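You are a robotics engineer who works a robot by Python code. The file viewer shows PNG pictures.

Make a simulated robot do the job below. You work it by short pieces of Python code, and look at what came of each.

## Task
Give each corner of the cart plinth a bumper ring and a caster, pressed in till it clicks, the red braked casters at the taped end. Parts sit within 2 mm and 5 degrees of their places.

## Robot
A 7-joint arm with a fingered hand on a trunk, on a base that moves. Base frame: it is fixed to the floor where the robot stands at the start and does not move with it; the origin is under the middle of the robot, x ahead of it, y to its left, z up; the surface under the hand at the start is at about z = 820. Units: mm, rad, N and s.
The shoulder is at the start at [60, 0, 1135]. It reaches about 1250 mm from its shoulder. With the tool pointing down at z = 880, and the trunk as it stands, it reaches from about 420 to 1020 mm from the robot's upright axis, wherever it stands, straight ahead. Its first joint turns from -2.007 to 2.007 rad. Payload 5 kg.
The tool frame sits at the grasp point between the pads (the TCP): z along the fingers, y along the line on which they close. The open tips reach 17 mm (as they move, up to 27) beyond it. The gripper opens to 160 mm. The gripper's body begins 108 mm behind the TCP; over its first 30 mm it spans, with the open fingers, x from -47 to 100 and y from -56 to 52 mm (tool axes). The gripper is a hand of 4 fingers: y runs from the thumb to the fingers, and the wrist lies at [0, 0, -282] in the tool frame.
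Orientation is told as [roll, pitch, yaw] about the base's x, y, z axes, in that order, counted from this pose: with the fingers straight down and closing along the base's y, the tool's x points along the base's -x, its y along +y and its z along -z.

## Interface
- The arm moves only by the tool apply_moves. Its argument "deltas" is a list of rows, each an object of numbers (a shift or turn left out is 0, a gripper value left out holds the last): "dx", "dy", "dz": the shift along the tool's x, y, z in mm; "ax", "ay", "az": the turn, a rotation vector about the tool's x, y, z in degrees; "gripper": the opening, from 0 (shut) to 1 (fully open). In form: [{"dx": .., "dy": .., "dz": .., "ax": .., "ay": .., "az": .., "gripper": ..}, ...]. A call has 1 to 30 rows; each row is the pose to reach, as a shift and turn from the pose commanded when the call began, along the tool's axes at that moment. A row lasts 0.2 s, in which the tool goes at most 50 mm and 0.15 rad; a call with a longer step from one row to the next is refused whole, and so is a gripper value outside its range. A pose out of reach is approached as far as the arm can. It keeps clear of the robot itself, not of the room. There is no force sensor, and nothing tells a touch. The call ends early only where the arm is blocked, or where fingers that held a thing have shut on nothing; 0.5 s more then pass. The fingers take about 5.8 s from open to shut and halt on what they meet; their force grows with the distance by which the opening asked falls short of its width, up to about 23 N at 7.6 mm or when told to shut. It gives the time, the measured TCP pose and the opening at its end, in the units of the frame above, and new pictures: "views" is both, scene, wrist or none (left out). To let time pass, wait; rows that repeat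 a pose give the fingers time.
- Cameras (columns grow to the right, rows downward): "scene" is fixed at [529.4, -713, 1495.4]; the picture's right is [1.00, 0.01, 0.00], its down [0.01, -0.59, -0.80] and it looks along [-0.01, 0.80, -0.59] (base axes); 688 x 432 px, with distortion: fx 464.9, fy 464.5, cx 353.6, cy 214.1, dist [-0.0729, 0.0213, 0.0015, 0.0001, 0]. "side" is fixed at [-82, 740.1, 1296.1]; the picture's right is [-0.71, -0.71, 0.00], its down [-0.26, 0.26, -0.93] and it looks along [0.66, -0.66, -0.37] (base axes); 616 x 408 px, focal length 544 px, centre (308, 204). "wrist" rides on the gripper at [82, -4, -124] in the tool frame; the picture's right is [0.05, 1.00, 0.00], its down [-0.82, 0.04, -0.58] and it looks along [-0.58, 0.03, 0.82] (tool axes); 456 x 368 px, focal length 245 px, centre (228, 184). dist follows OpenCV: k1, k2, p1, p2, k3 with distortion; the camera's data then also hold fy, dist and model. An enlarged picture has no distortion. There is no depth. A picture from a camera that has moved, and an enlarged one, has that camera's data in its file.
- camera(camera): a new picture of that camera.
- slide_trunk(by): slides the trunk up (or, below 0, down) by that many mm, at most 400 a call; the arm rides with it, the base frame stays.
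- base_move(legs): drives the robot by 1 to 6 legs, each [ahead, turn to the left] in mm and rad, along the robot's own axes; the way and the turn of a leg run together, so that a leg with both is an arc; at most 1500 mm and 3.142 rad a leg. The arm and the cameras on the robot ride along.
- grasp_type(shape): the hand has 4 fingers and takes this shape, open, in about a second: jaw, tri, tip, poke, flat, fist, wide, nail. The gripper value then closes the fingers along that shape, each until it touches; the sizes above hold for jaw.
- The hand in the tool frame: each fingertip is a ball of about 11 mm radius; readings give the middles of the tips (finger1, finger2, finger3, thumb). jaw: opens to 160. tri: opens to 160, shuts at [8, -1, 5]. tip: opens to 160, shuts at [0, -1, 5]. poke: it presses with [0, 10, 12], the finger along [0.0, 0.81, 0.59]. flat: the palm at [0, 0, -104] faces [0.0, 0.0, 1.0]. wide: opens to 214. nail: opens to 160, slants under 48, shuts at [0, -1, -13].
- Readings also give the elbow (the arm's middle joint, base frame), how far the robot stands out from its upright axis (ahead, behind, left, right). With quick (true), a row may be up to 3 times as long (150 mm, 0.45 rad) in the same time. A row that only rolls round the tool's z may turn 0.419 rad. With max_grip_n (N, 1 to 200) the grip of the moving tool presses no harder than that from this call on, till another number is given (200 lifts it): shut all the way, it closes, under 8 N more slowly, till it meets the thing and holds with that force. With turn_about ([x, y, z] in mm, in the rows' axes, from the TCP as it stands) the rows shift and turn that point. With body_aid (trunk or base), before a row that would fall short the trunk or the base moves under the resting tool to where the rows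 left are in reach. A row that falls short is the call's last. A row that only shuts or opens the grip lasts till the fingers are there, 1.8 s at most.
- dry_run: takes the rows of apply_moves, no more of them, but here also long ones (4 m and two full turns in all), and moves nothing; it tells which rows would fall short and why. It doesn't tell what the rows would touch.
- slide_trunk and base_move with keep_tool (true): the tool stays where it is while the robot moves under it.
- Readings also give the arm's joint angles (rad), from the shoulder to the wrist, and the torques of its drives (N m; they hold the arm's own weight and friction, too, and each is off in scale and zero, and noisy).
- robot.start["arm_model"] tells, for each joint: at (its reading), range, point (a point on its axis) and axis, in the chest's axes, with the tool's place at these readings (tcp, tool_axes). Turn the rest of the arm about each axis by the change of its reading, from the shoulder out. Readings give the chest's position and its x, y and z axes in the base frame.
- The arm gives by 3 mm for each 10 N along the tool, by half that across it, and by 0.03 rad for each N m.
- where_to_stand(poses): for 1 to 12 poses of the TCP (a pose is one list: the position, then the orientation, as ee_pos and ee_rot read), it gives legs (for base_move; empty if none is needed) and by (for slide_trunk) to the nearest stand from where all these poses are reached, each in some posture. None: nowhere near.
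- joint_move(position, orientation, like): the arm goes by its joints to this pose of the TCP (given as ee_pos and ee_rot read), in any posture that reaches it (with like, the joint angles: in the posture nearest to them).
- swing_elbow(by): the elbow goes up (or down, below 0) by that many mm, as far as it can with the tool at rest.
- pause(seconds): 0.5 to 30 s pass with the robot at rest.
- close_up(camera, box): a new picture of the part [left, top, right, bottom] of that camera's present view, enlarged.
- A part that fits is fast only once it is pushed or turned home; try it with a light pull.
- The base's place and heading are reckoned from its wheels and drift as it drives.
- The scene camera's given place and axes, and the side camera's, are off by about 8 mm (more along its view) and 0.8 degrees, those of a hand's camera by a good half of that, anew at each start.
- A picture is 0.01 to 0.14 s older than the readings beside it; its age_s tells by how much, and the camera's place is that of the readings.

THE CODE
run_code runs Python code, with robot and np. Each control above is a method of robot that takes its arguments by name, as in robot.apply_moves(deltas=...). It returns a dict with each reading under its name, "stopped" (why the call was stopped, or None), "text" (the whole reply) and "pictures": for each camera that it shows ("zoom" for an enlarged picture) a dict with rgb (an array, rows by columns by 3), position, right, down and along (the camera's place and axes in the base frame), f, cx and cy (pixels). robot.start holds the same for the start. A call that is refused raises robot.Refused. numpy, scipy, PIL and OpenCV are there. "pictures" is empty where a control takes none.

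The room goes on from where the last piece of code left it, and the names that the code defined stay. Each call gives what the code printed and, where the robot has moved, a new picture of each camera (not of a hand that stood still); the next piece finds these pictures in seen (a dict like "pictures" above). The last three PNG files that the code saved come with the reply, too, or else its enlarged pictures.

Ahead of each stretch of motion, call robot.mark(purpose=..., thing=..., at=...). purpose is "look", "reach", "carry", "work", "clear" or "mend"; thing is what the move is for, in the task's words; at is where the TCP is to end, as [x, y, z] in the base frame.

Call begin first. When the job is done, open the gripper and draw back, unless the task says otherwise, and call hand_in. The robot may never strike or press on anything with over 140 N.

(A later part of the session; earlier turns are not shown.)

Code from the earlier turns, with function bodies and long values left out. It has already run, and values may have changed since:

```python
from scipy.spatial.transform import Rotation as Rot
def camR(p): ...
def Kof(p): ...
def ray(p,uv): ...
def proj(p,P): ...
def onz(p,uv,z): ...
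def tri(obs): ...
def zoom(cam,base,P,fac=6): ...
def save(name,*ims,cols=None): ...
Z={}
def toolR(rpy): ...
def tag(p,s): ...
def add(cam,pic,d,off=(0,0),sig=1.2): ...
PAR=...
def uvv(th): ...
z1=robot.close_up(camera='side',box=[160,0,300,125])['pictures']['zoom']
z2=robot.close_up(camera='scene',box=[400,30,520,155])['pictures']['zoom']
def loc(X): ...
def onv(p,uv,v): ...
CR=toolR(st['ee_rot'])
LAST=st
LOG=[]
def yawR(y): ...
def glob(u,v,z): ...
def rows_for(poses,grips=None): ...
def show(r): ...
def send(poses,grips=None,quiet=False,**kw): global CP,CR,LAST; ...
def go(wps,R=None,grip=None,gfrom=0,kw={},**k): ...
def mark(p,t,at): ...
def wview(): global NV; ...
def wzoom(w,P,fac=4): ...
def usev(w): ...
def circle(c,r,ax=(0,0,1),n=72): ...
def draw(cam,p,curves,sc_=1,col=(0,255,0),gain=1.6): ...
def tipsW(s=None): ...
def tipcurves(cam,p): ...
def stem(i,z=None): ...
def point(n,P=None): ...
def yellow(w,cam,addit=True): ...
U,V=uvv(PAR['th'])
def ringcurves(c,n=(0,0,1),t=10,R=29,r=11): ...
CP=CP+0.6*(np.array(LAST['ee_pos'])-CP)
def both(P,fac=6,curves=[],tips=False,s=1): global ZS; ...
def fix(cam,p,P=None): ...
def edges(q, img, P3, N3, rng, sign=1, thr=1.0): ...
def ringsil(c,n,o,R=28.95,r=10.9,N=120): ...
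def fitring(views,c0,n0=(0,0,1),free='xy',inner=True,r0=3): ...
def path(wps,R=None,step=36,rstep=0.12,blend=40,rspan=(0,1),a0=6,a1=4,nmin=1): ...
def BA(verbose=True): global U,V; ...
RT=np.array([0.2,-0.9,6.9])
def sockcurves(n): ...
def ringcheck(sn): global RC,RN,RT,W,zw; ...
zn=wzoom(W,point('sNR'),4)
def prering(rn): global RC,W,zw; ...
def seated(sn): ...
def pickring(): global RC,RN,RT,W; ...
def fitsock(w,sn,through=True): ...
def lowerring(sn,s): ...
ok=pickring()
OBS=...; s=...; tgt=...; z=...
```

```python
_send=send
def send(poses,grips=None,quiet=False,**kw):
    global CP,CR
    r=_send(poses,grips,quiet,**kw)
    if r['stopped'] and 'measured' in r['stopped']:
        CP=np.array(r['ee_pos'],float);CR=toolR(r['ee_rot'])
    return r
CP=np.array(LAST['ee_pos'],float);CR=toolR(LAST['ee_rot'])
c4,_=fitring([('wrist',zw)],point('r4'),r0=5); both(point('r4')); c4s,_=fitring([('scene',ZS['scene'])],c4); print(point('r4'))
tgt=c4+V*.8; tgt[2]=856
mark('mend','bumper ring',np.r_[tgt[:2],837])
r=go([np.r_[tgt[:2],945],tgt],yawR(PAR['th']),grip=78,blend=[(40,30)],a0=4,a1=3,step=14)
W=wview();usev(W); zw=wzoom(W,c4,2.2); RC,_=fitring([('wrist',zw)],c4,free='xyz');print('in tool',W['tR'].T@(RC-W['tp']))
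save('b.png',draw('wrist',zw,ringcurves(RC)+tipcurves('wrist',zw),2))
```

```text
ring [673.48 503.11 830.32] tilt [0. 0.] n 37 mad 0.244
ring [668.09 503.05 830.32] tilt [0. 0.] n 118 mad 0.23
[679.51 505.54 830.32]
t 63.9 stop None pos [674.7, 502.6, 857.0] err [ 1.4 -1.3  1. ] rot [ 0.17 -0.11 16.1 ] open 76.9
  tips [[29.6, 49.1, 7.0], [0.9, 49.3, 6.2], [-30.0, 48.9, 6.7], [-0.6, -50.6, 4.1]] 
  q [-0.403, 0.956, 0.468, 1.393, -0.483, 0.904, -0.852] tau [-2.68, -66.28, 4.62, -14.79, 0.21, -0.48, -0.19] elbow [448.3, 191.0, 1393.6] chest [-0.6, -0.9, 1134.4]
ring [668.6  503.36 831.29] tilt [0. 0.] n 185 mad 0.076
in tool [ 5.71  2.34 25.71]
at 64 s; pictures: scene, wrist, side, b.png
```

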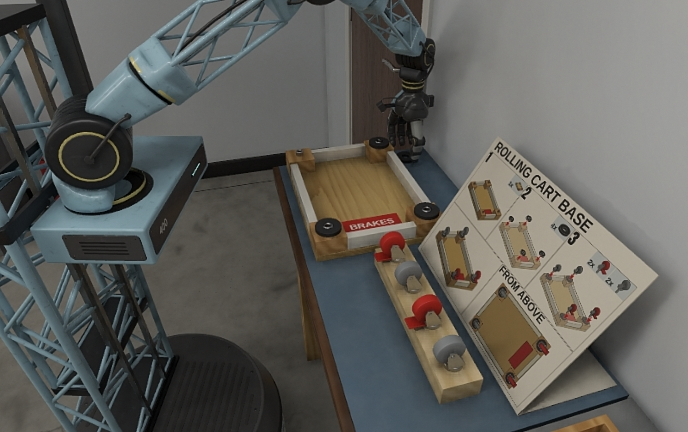

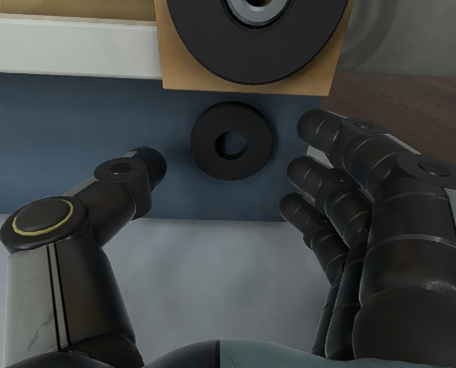

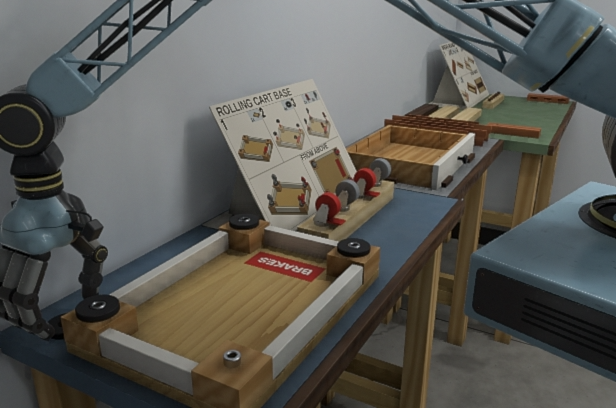

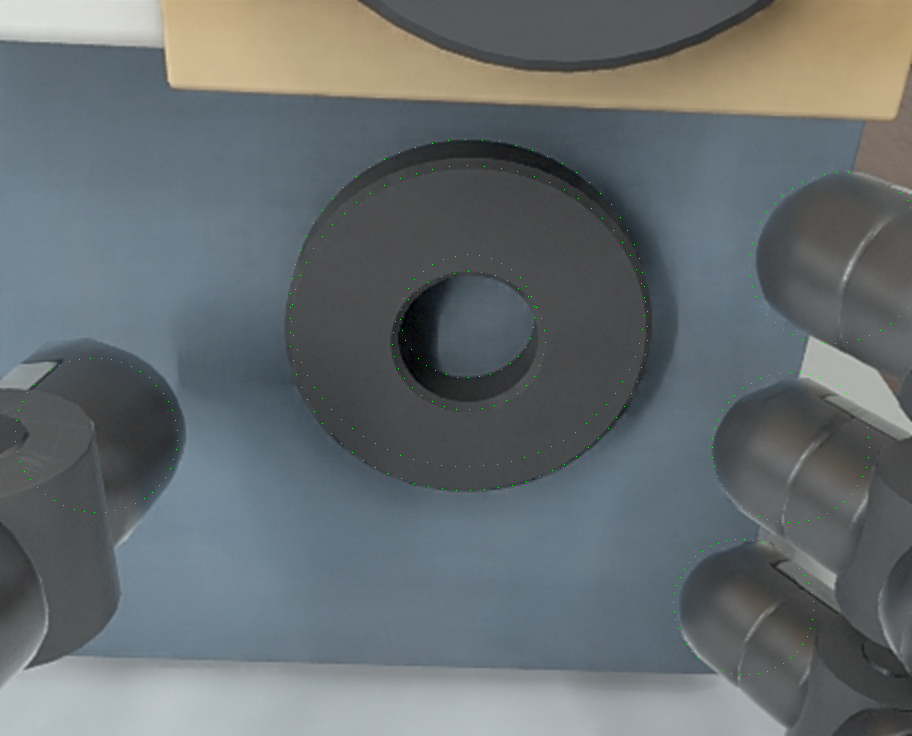

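```python
print(loc(RC))
d=RC-W['tp']-W['tR']@np.array([1.8,-1.2,5.9]); tgt=CP+d
mark('mend','bumper ring',tgt)
ps=path([tgt],a0=3,a1=2,step=5); ps+=[ps[-1]]*2
r=send(ps,[None]*(len(ps)-1)+[0],max_grip_n=8)
W=wview(); c0=W['tp']+W['tR']@[0.5,-1.2,6.3]; z=wzoom(W,c0,2.2); RC,RN=fitring([('wrist',z)],c0,free='all'); RT=W['tR'].T@(RC-W['tp']); print('in tool',RT)
save('b.png',draw('wrist',z,ringcurves(RC,RN),2))
```

```text
[199.35 171.24 831.29]
t 69.0 stop None pos [670.0, 505.4, 837.6] err [ 1.5 -0.9  1.4] rot [ 0.34 -0.46 16.16] open 41.5
  tips [[29.8, 20.6, 6.3], [-0.2, 32.9, 5.7], [-29.2, 14.1, 6.9], [-0.3, -40.8, 4.2]] 
  q [-0.414, 0.972, 0.459, 1.401, -0.492, 0.873, -0.84] tau [-1.27, -59.39, 2.53, -12.9, 0.21, 0.14, -0.21] elbow [451.4, 191.6, 1382.7] chest [-0.8, -1.0, 1134.4]
ring [669.17 501.49 830.23] tilt [-0.04 -0.17] n 141 mad 0.069
in tool [ 1.94 -3.57  7.33]
at 69 s; pictures: scene, wrist, side, b.png
```

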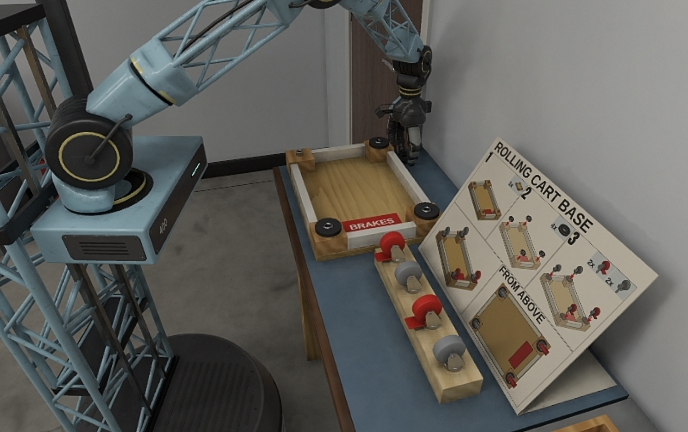

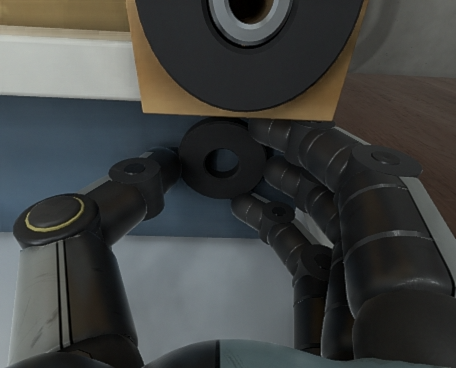

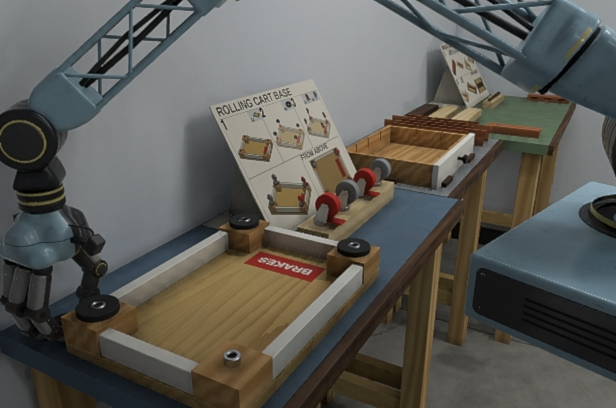

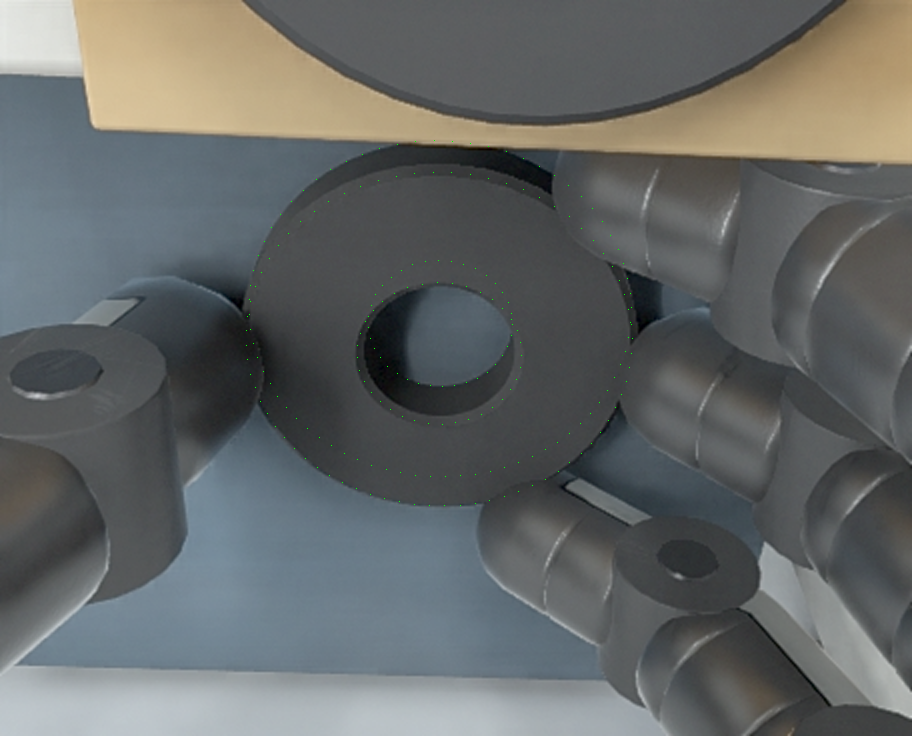

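```python
mark('carry','bumper ring',point('sFL')+[0,0,6])
r=go([CP+[0,0,11]+U*2],a0=2.5,a1=3,step=5)
W=wview(); c0=W['tp']+W['tR']@RT; z=wzoom(W,c0,2.2); RC,RN=fitring([('wrist',z)],c0,free='all',r0=2); RT=W['tR'].T@(RC-W['tp']); print('in tool',RT)
save('b.png',draw('wrist',z,ringcurves(RC,RN),2))
```

```text
t 70.3 stop None pos [671.8, 506.9, 848.5] err [1.3 0.1 1.3] rot [ 0.17 -0.17 16.04] open 40.7
  tips [[29.8, 20.6, 6.3], [-0.2, 32.9, 5.7], [-29.2, 14.1, 6.9], [-0.3, -40.8, 4.2]] 
  q [-0.412, 0.967, 0.463, 1.389, -0.487, 0.894, -0.845] tau [-2.9, -65.39, 4.21, -15.69, 0.31, -0.17, -0.3] elbow [447.8, 188.9, 1387.6] chest [-0.6, -0.9, 1134.4]
ring [670.86 502.95 840.97] tilt [-0.29  0.41] n 116 mad 0.061
in tool [ 2.02 -3.56  7.51]
at 70 s; pictures: scene, wrist, side, b.png
```

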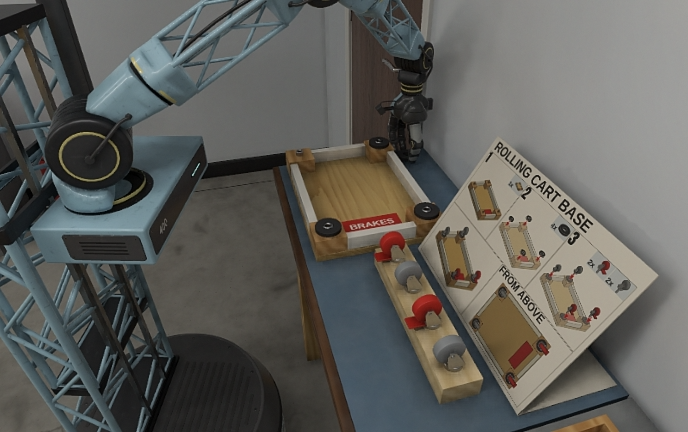

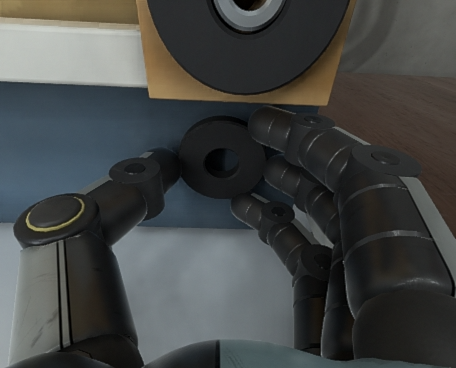

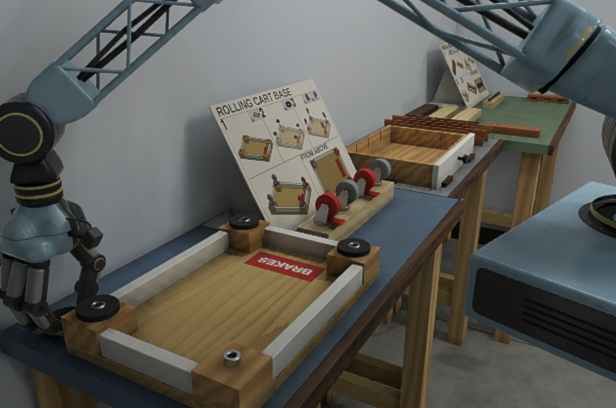

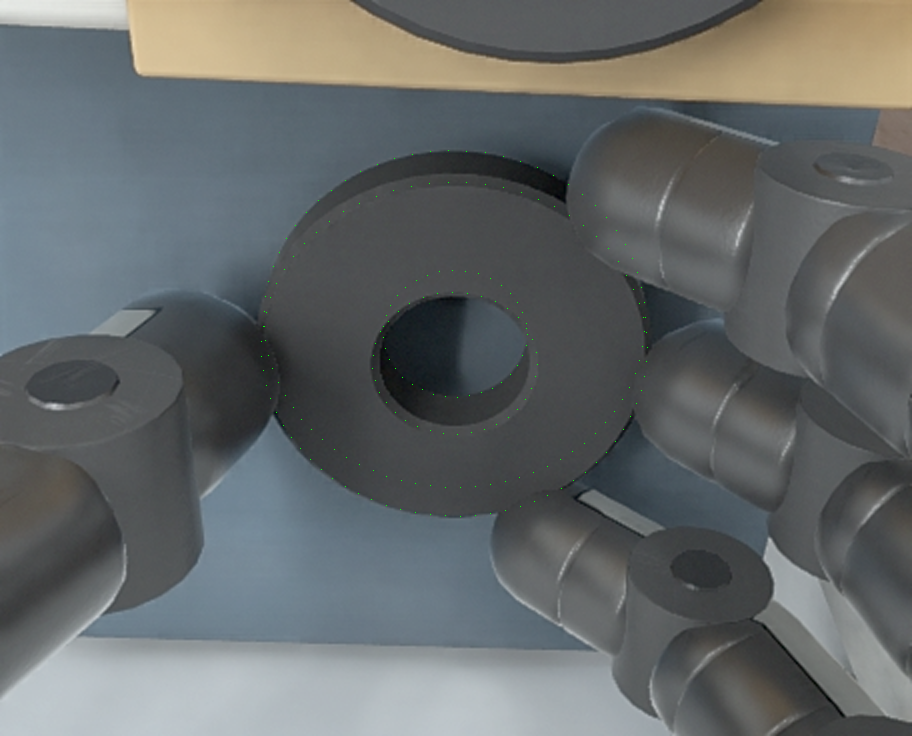

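```python
CP=CP+[1.2,-0.6,1.0]
tgt=point('sFL')+[0,0,23]-CR@np.r_[RT[:2],0]
mark('carry','bumper ring',tgt-[0,0,18])
r=go([np.r_[CP[:2],942]+U*4,np.r_[tgt[:2],940],tgt],blend=[(32,45),(90,27)],a0=2.5,a1=3,step=24)
if not r['stopped']:
    ringcheck('sFL')
    OBS=[o for o in OBS if o[2]!='yscene'+W['vid']]
    s,z,im=fitsock(W,'sFL'); save('a.png',im);print('socket - ring',(s-RC)[:2])
```

```text
t 75.9 stop None pos [367.2, 423.0, 911.3] err [ 0.5 -0.  -1. ] rot [ 0.17 -0.11 16.04] open 40.7
  tips [[29.8, 19.8, 5.5], [-0.2, 32.9, 5.7], [-29.2, 14.1, 6.9], [-0.3, -40.8, 4.2]] 
  q [-0.508, 0.489, 0.513, 2.175, -0.436, 0.572, -0.51] tau [-1.91, -40.46, 1.69, -10.92, 0.41, -0.44, -0.21] elbow [282.3, 147.2, 1558.1] chest [-0.6, -1.0, 1134.4]
ring [366.42 419.08 903.34] tilt [-0.09  0.66] n 149 mad 0.06
in tool [ 1.85 -3.57  7.95] [-0.    0.01 -1.  ]
scene yellow off [-0.67 -2.84  0.76] R 25.93 310 facing 0.3220636086091064
side yellow off [-0.26 -1.09 -0.35] R 26.0 6911 facing 0.9004484761464205
socket [365.74 419.02 889.32]
socket seen [367.42 419.07 889.32] d [1.68 0.05 0.  ] 78 0.064
socket - ring [ 1.   -0.01]
at 76 s; pictures: scene, wrist, side, b.png, a.png
```

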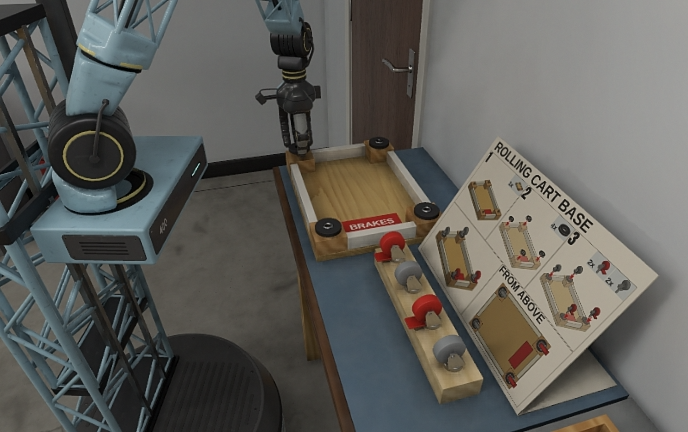

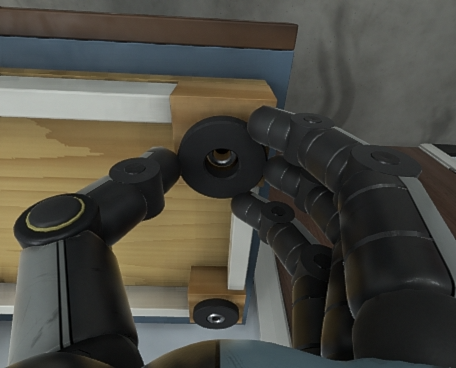

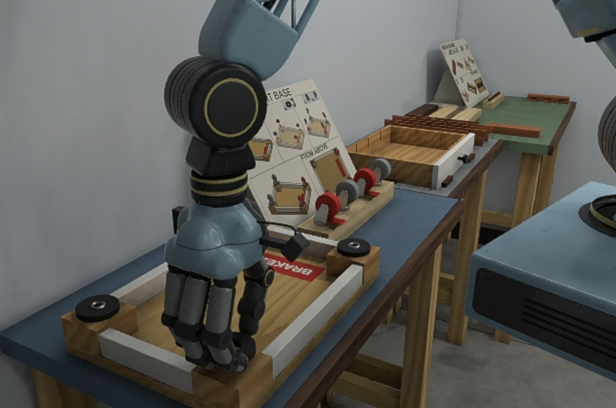

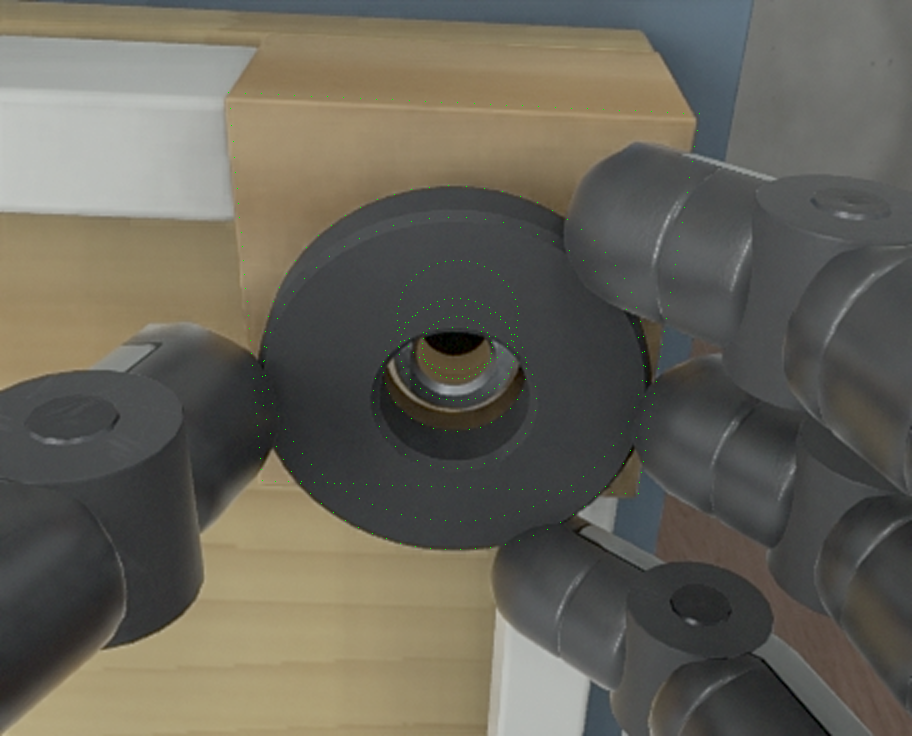

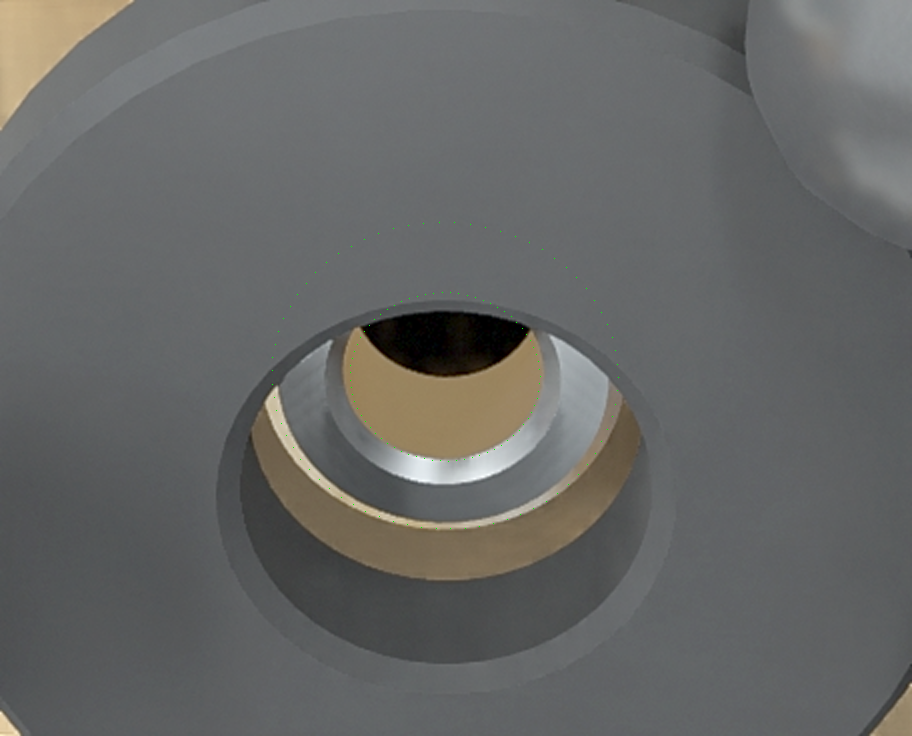

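```python
add('wrist',zw,{'sFL.NL':(225/2,97/2),'sFL.FL':(695/2,119/2),'sFL.FR':(638/2,497/2)})
d=U*.55-V*.35; tgt=CP+d; tgt[2]=895.8
mark('carry','bumper ring',tgt)
r=go([CP+d-[0,0,1.5],tgt],a0=3,a1=2,step=6,blend=1)
ringcheck('sFL');OBS=[o for o in OBS if o[2]!='yscene'+W['vid']]
```

```text
t 77.2 stop None pos [366.7, 422.4, 896.8] err [-0.6 -0.4  1. ] rot [ 0.29 -0.29 16.04] open 40.6
  tips [[29.8, 19.8, 5.5], [-0.2, 32.9, 5.7], [-29.2, 14.1, 6.9], [0.0, -43.2, 4.6]] 
  q [-0.525, 0.511, 0.49, 2.18, -0.461, 0.541, -0.49] tau [-2.17, -38.64, 0.44, -7.64, 0.39, 0.6, -0.18] elbow [292.2, 156.4, 1551.2] chest [-0.8, -1.0, 1134.6]
ring [365.32 418.29 890.79] tilt [1.9  0.48] n 132 mad 0.082
in tool [ 2.5  -3.6   5.98] [-0.04  0.   -1.  ]
scene yellow off [ 0.62  2.91 -0.99] R 26.09 285 facing 0.3041099282563761
side yellow off [ 0.23  1.09 -0.29] R 25.93 6659 facing 0.8848904503254469
socket [365.74 419.02 889.32]
at 77 s; pictures: scene, wrist, side, b.png
```

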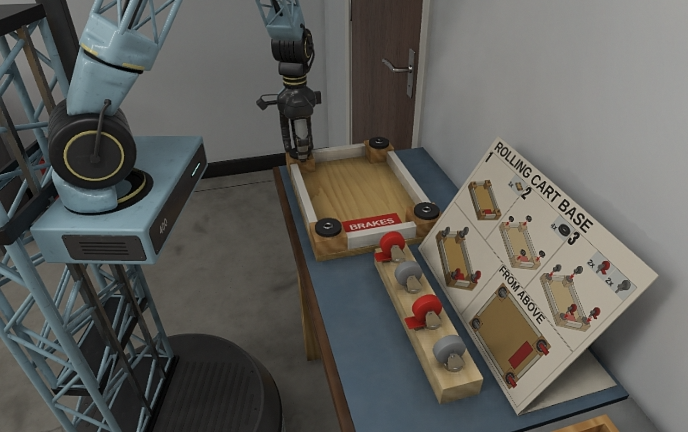

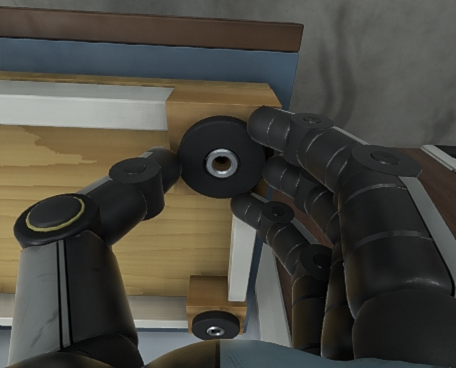

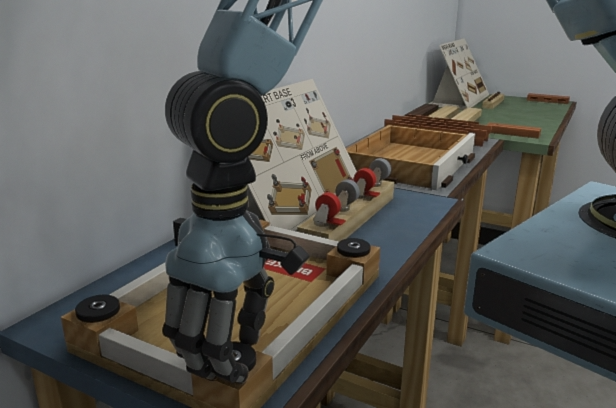

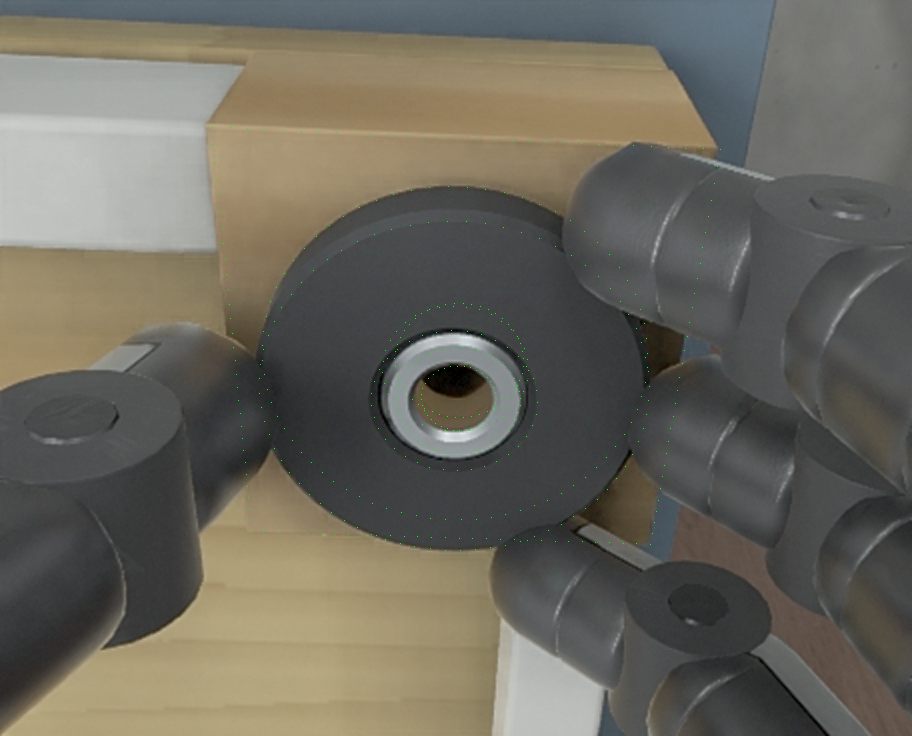

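```python
add('wrist',zw,{'sFL':(451.5/2,396.5/2),'sFL.NL':(206/2,126/2),'sFL.FL':(715/2,150/2)})
BA()
CM=dict(off=12,ax=41,R=25,hw=10.2,rb=17,hb=8,L=25,rs=5.2,pin=16,ped=45,pz=12.5,pw=12)
def castcurves(b,Rc,red=True):
    # caster frame: origin under the base disc on the stem axis, x toward wheel offset, z up
    m=CM; c=np.array([m['off'],0,m['ax']]); cs=[]
    for s in (1,-1): cs+=[circle(c+[0,s*(m['hw']-1.8),0],m['R']-.3,(0,1,0)),circle(c+[0,s*m['pin'],0],3,(0,1,0),16)]
    cs+=[circle([0,0,0],m['rb']),circle([0,0,-m['L']],m['rs'],n=24)]
    if red:
        q=np.array([[16,m['pw'],m['pz']],[m['ped'],m['pw'],m['pz']],[m['ped'],-m['pw'],m['pz']],[16,-m['pw'],m['pz']]])
        cs.append(np.array([q[i]*(1-t)+q[i+1]*t for i in range(3) for t in np.linspace(0,1,15)]))
    return [x@Rc.T+b for x in cs]
RK=Rot.from_euler('z',PAR['kth']+np.pi).as_matrix()
def crop(cam,p,P,curves,half=130,s=3):
    im=draw(cam,p,curves,s);u,v=(proj(fix(cam,p),P)*s).astype(int);h=half*s
    return im[max(0,v-h):v+h,max(0,u-h):u+h]
save('a.png',crop('scene',Z['scene','c1'],stem(1,890)-U*10,castcurves(stem(1),RK)),crop('side',Z['side','c1'],stem(1,890)-U*10,castcurves(stem(1),RK)),crop('scene',Z['scene','c4'],stem(4,890)-U*10,castcurves(stem(4),RK,0)),crop('wrist',Z['w1','c2'],stem(2,900)-U*10,castcurves(stem(2),RK,0)),cols=2)
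print('sheet BL',loc(onz(fix('scene',Z['scene','c1']),(496,227),823)), 'TL',loc(tri([(fix('scene',z2),(1158-688,367)),(fix('side',z1),(241,347))])[0]))
print('edge in wrist', loc(onz(fix('wrist',zn),(129/2,0),845)),loc(onz(fix('wrist',zn),(97/2,410/2),900)))
RP=yawR(PAR['th']+np.pi/2)
for sn in ['sNR','sNL','sFR','sFL']:
    print(sn,robot.dry_run(deltas=rows_for([(stem(1,985),CR),(point(sn)+[0,0,95]-V*12,RP),(point(sn)+[0,0,30]-V*12,RP)]))['text'])
```

```text
px=525.29(0.42) py=283.14(0.36) th=0.2839(0.00) a=229.99(0.15) b=350.14(0.17) w=69.39(0.10) zb=877.31(0.31) zs=889.32(0.33) zr=830.33(0.42) r1x=513.01(0.49) r1y=-92.22(0.50) r2x=543.71(0.51) r2y=-234.61(0.50) r3x=737.65(0.57) r3y=310.37(0.58) r4x=679.61(0.69) r4y=505.64(0.78) kx=648.10(0.46) ky=-119.96(0.48) kth=0.2829(0.00) kw=69.48(0.33) kl=349.59(0.46) kz=861.61(0.39) scene0=1.78(0.83) scene1=0.19(0.67) scene2=-4.02(0.89) scene3=0.58(0.04) scene4=0.00(0.05) scene5=-0.03(0.05) side0=3.82(0.80) side1=0.13(0.48) side2=4.96(0.60) side3=0.29(0.03) side4=-0.20(0.05) side5=-0.26(0.03) wrist0=-0.25(0.44) wrist1=1.90(0.36) wrist2=-2.95(0.37) wrist3=-0.02(0.06) wrist4=0.12(0.08) wrist5=0.20(0.07) yd=40.97(0.50) ye=40.85(0.52)
rms 0.6012406296009828 [('scene', 'sFL.NR', [-2.4, 0.6]), ('side', 'sNL.NR', [-2.9, -0.1]), ('wrist', 'sNR', [0.6, 2.5]), ('wrist', 'sFR', [-0.8, -5.0])]
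sheet BL [  78.49 -229.26  823.  ] TL [ 227.65 -229.96 1084.84]
edge in wrist [  86.38 -230.29  845.  ] [ 106.82 -227.63  900.  ]
sNR every row is in reach
fingertips at the last pose, as now bent (base frame): [[677.0, 101.0, 912.0], [656.0, 126.0, 912.0], [666.0, 160.0, 911.0], [728.0, 147.0, 914.0]]
sNL every row is in reach
fingertips at the last pose, as now bent (base frame): [[456.0, 36.0, 912.0], [435.0, 62.0, 912.0], [445.0, 96.0, 911.0], [507.0, 83.0, 914.0]]
sFR every row is in reach
fingertips at the last pose, as now bent (base frame): [[579.0, 437.0, 913.0], [558.0, 462.0, 913.0], [567.0, 496.0, 912.0], [630.0, 483.0, 915.0]]
sFL every row is in reach
fingertips at the last pose, as now bent (base frame): [[358.0, 372.0, 912.0], [337.0, 398.0, 912.0], [347.0, 432.0, 911.0], [409.0, 419.0, 915.0]]
at 77 s; pictures: scene, wrist, side, a.png
```

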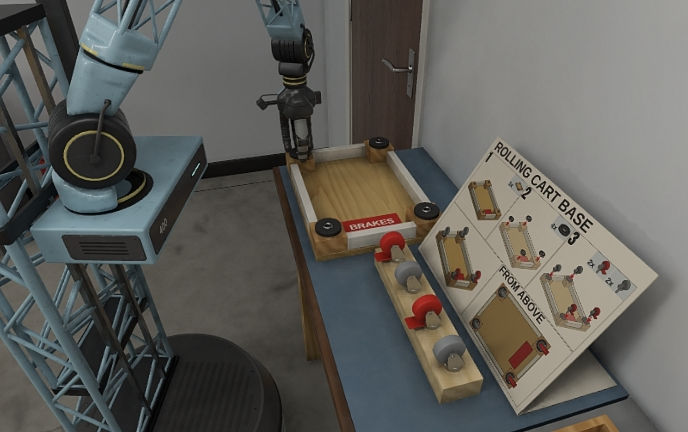

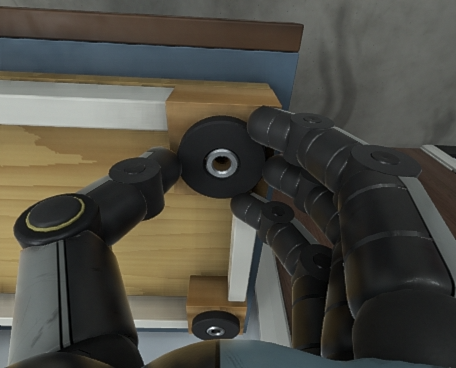

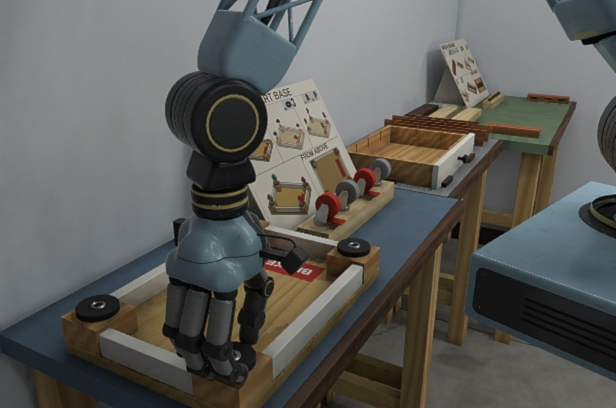

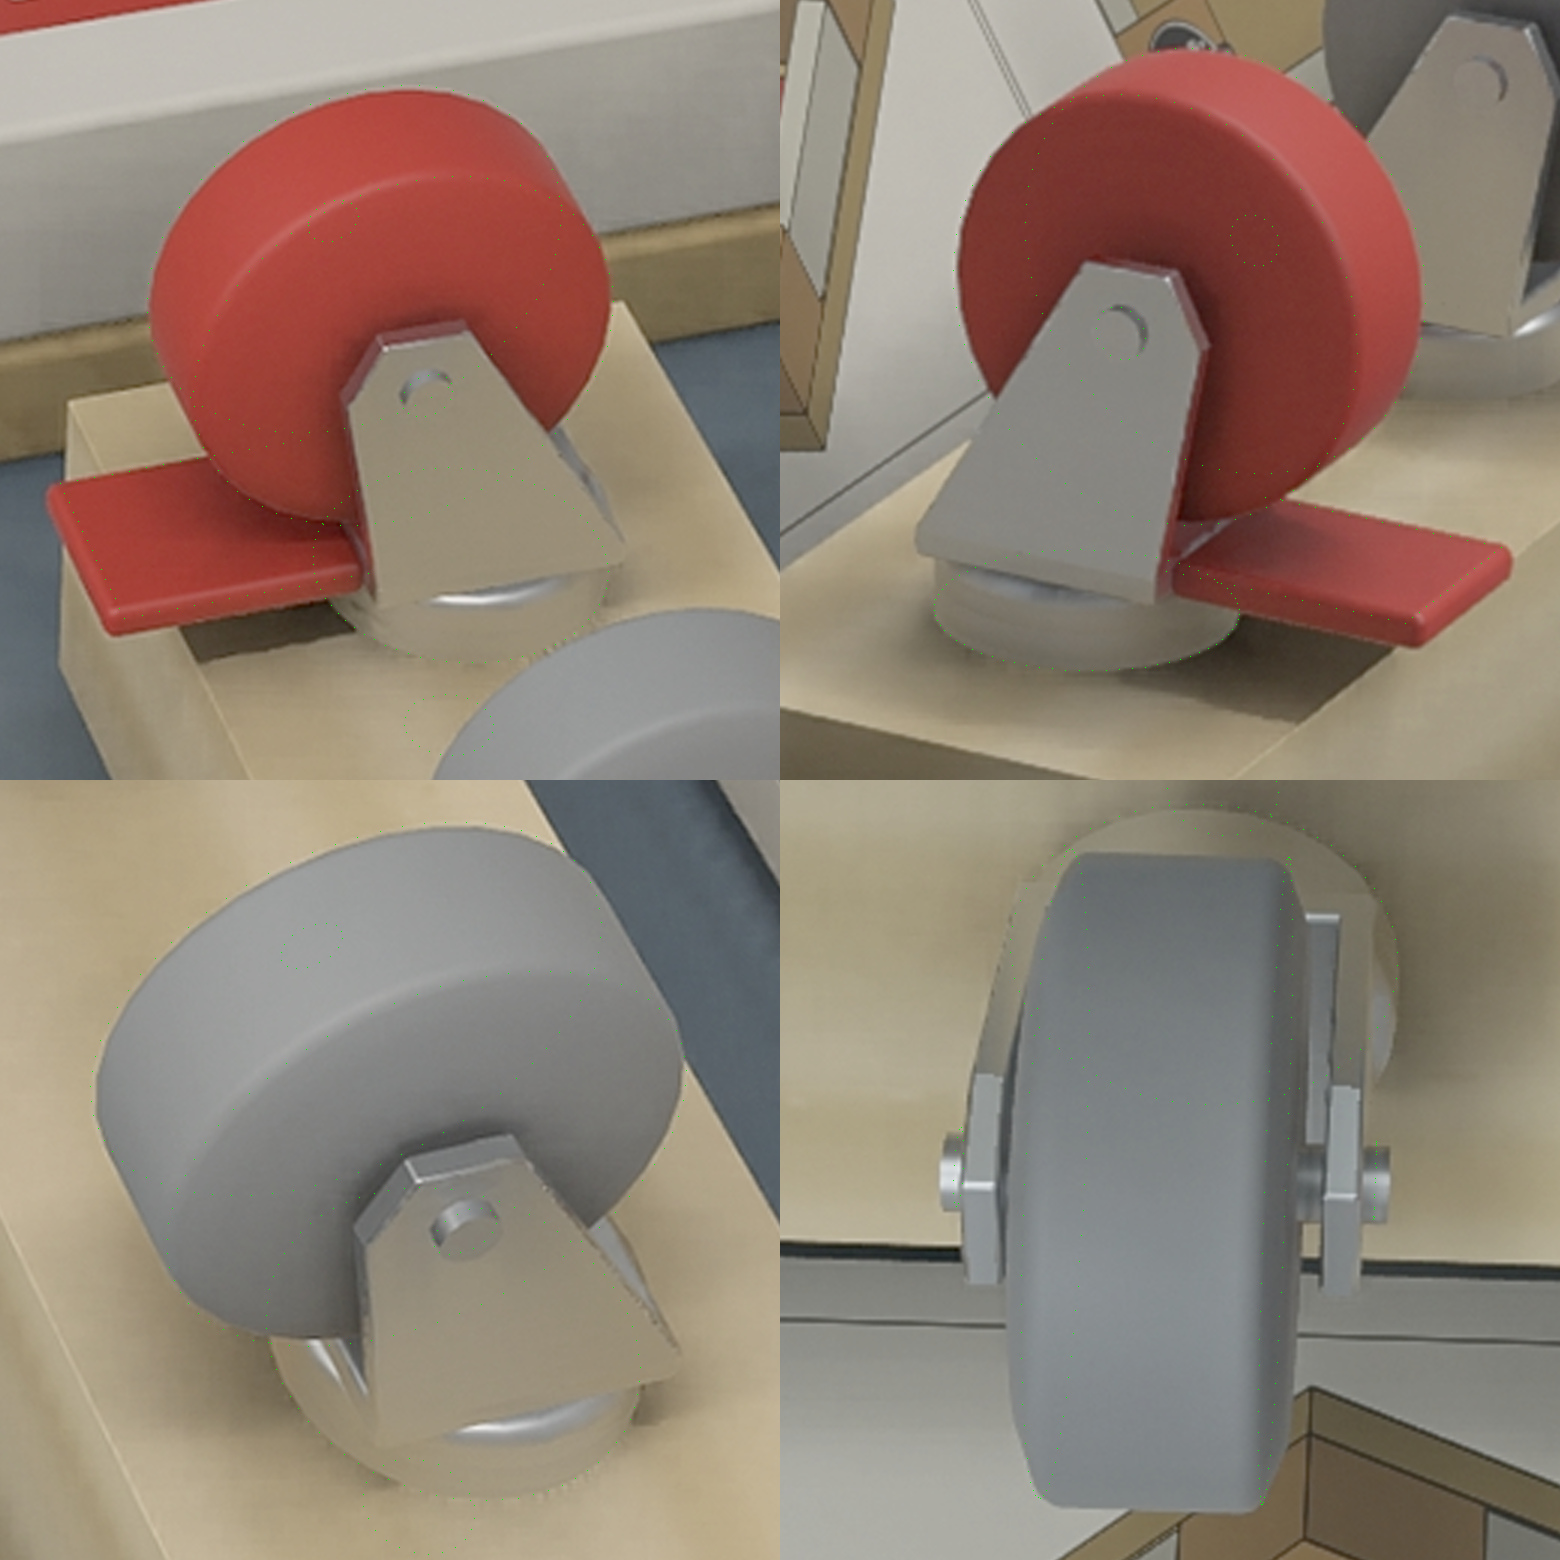

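```python
CM['hw']=10
TILT=Rot.from_rotvec([-0.04,0,0]).as_matrix()
RG=yawR(PAR['kth'])@TILT; RP=yawR(PAR['th']+np.pi/2)@TILT
GP=np.array([0,-0.9,5.3])   # pinch point in the tool
GC=np.array([12,0,30.])     # pinch point on the caster
def grasp_tcp(b): return b+RK@GC-RG@GP
mark('clear','bumper ring',CP+[0,0,40])
r=send([(CP,CR)],[68/160])
g=grasp_tcp(stem(1)); tgt=np.r_[g[:2],942]
mark('reach','red braked caster',g)
r=go([np.r_[CP[:2],965],np.r_[tgt[:2],985],tgt],RG,grip=50,gfrom=.25,blend=[(48,100),(110,40)],a0=5,a1=3.5,step=38)
W=wview();usev(W);yellow(W,'scene');yellow(W,'side')
zw=wzoom(W,stem(1,895)-U*15,2.2)
save('b.png',draw('wrist',zw,castcurves(stem(1),RK)+tipcurves('wrist',zw),2))
save('c.png',*seated('sFL'))
```

```text
t 78.9 stop None pos [367.3, 420.5, 894.3] err [-0.  -2.3 -1.5] rot [ 0.17 -0.11 16.04] open 73.8
  tips [[30.0, 46.4, 6.2], [-0.4, 44.9, 5.7], [-29.7, 47.4, 5.9], [0.2, -49.9, 4.3]] 
  q [-0.527, 0.515, 0.489, 2.18, -0.461, 0.541, -0.489] tau [-2.68, -41.64, 1.49, -11.3, 0.42, -0.32, -0.24] elbow [290.5, 156.7, 1551.2] chest [-0.6, -0.9, 1134.4]
t 84.1 stop None pos [599.1, 6.0, 939.5] err [ 0.4 -1.  -2.5] rot [ 2.64  0.11 16.44] open 49.9
  tips [[30.7, 35.8, 7.0], [0.2, 35.7, 6.3], [-30.4, 36.5, 6.1], [0.1, -37.3, 4.5]] 
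  q [0.435, 0.466, 0.504, 2.11, -0.293, 0.651, -1.595] tau [-3.4, -41.73, 0.9, -12.02, 0.38, -0.26, -0.16] elbow [305.2, -89.9, 1565.2] chest [-0.5, -1.1, 1134.8]
scene yellow off [-0.97 -0.29  0.61] R 25.97 2347 facing 0.838441967854153
side yellow off [-0.62 -0.19  0.42] R 25.92 1794 facing 0.8761156726409659
ring [365.46 418.65 888.33] tilt [-0.87  0.33] n 212 mad 0.071
ring top - socket top [-0.41 -0.35 -1.  ]
at 84 s; pictures: scene, wrist, side, b.png, c.png
```

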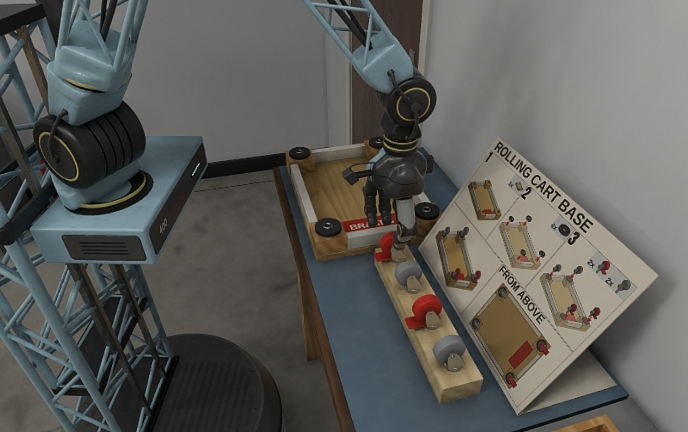

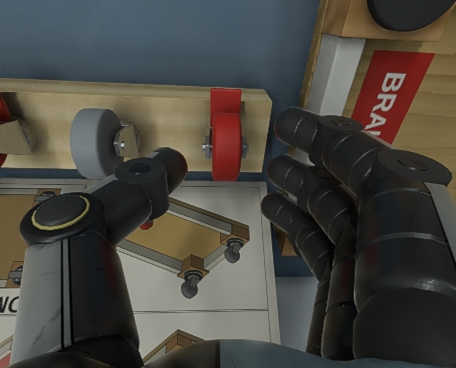

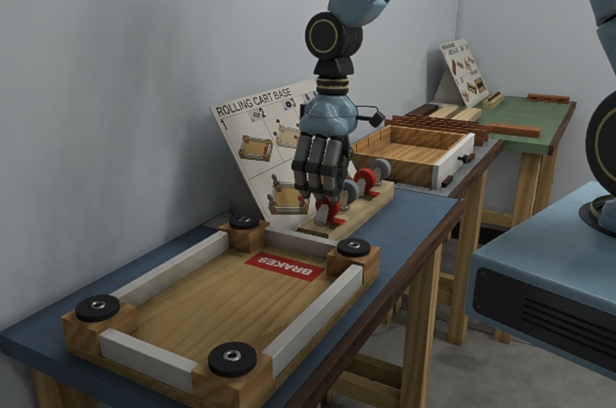

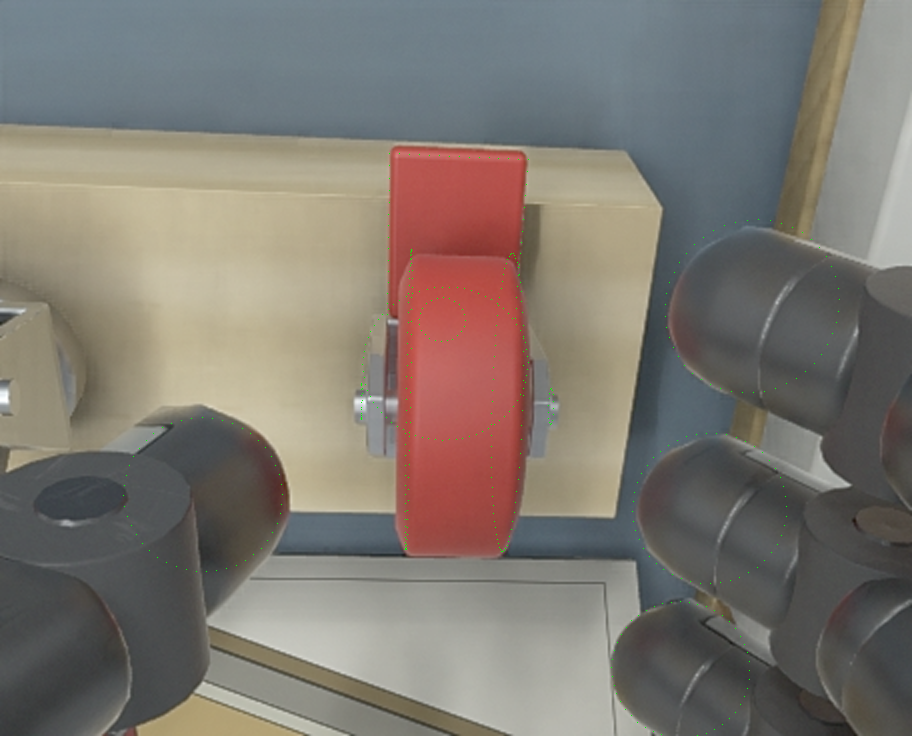

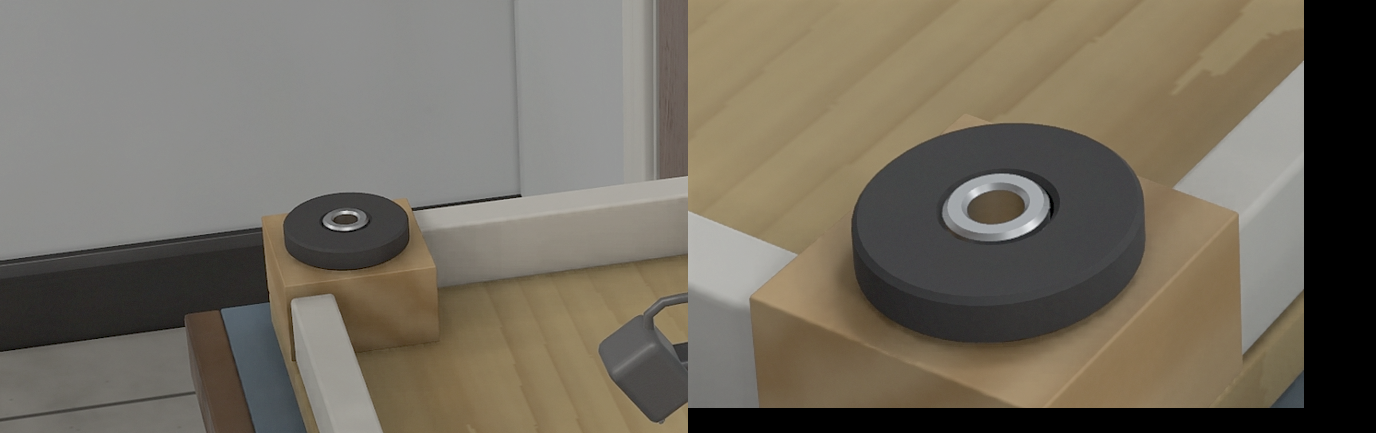

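```python
add('wrist',zw,{'k.FL':(663/2,209/2),'k.FR':(615/2,518/2)})
print(np.array([np.degrees(Rot.from_matrix(R.T@toolR(r['ee_rot'])).as_rotvec()) for p,R,r in LOG[-9:]]))
e=np.median([Rot.from_matrix(R.T@toolR(r['ee_rot'])).as_rotvec() for p,R,r in LOG[-7:]],0)
CR=CR@Rot.from_rotvec(e).as_matrix(); CP=np.array(LAST['ee_pos'])-U*.3-V*.4
g=grasp_tcp(stem(1))
mark('reach','red braked caster',g)
ps=path([g],RG,a0=4,a1=2.5,step=10); ps+=[ps[-1]]*2
r=send(ps,[None]*(len(ps)-1)+[0],max_grip_n=200)
W=wview();zw=wzoom(W,stem(1,895)-U*15,1.8)
save('b.png',draw('wrist',zw,castcurves(stem(1),RK)+tipcurves('wrist',zw),2))
save('a.png',*both(stem(1,885),6,castcurves(stem(1),RK),s=1.4))
```

```text
[[-0.17 -0.23  0.19]
 [-0.17 -0.23  0.19]
 [-0.17 -0.11  0.16]
 [-0.34 -0.46  0.1 ]
 [-0.17 -0.17  0.22]
 [-0.17 -0.11  0.22]
 [-0.29 -0.29  0.22]
 [-0.17 -0.11  0.22]
 [-0.34  0.12 -0.23]]
t 88.5 stop None pos [597.6, 8.9, 899.1] err [-1.1  1.9  2.2] rot [ 2.01  0.34 16.39] open 19.5
  tips [[29.8, 6.4, 4.8], [-0.2, 21.7, 5.8], [-29.0, 10.3, 6.4], [-0.1, -26.0, 3.0]] 
  q [0.38, 0.531, 0.452, 2.126, -0.353, 0.572, -1.538] tau [-1.92, -45.59, 1.53, -12.11, 0.31, -0.12, -0.23] elbow [332.8, -86.6, 1546.4] chest [-0.5, -1.0, 1134.8]
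at 88 s; pictures: scene, wrist, side, b.png, a.png
```

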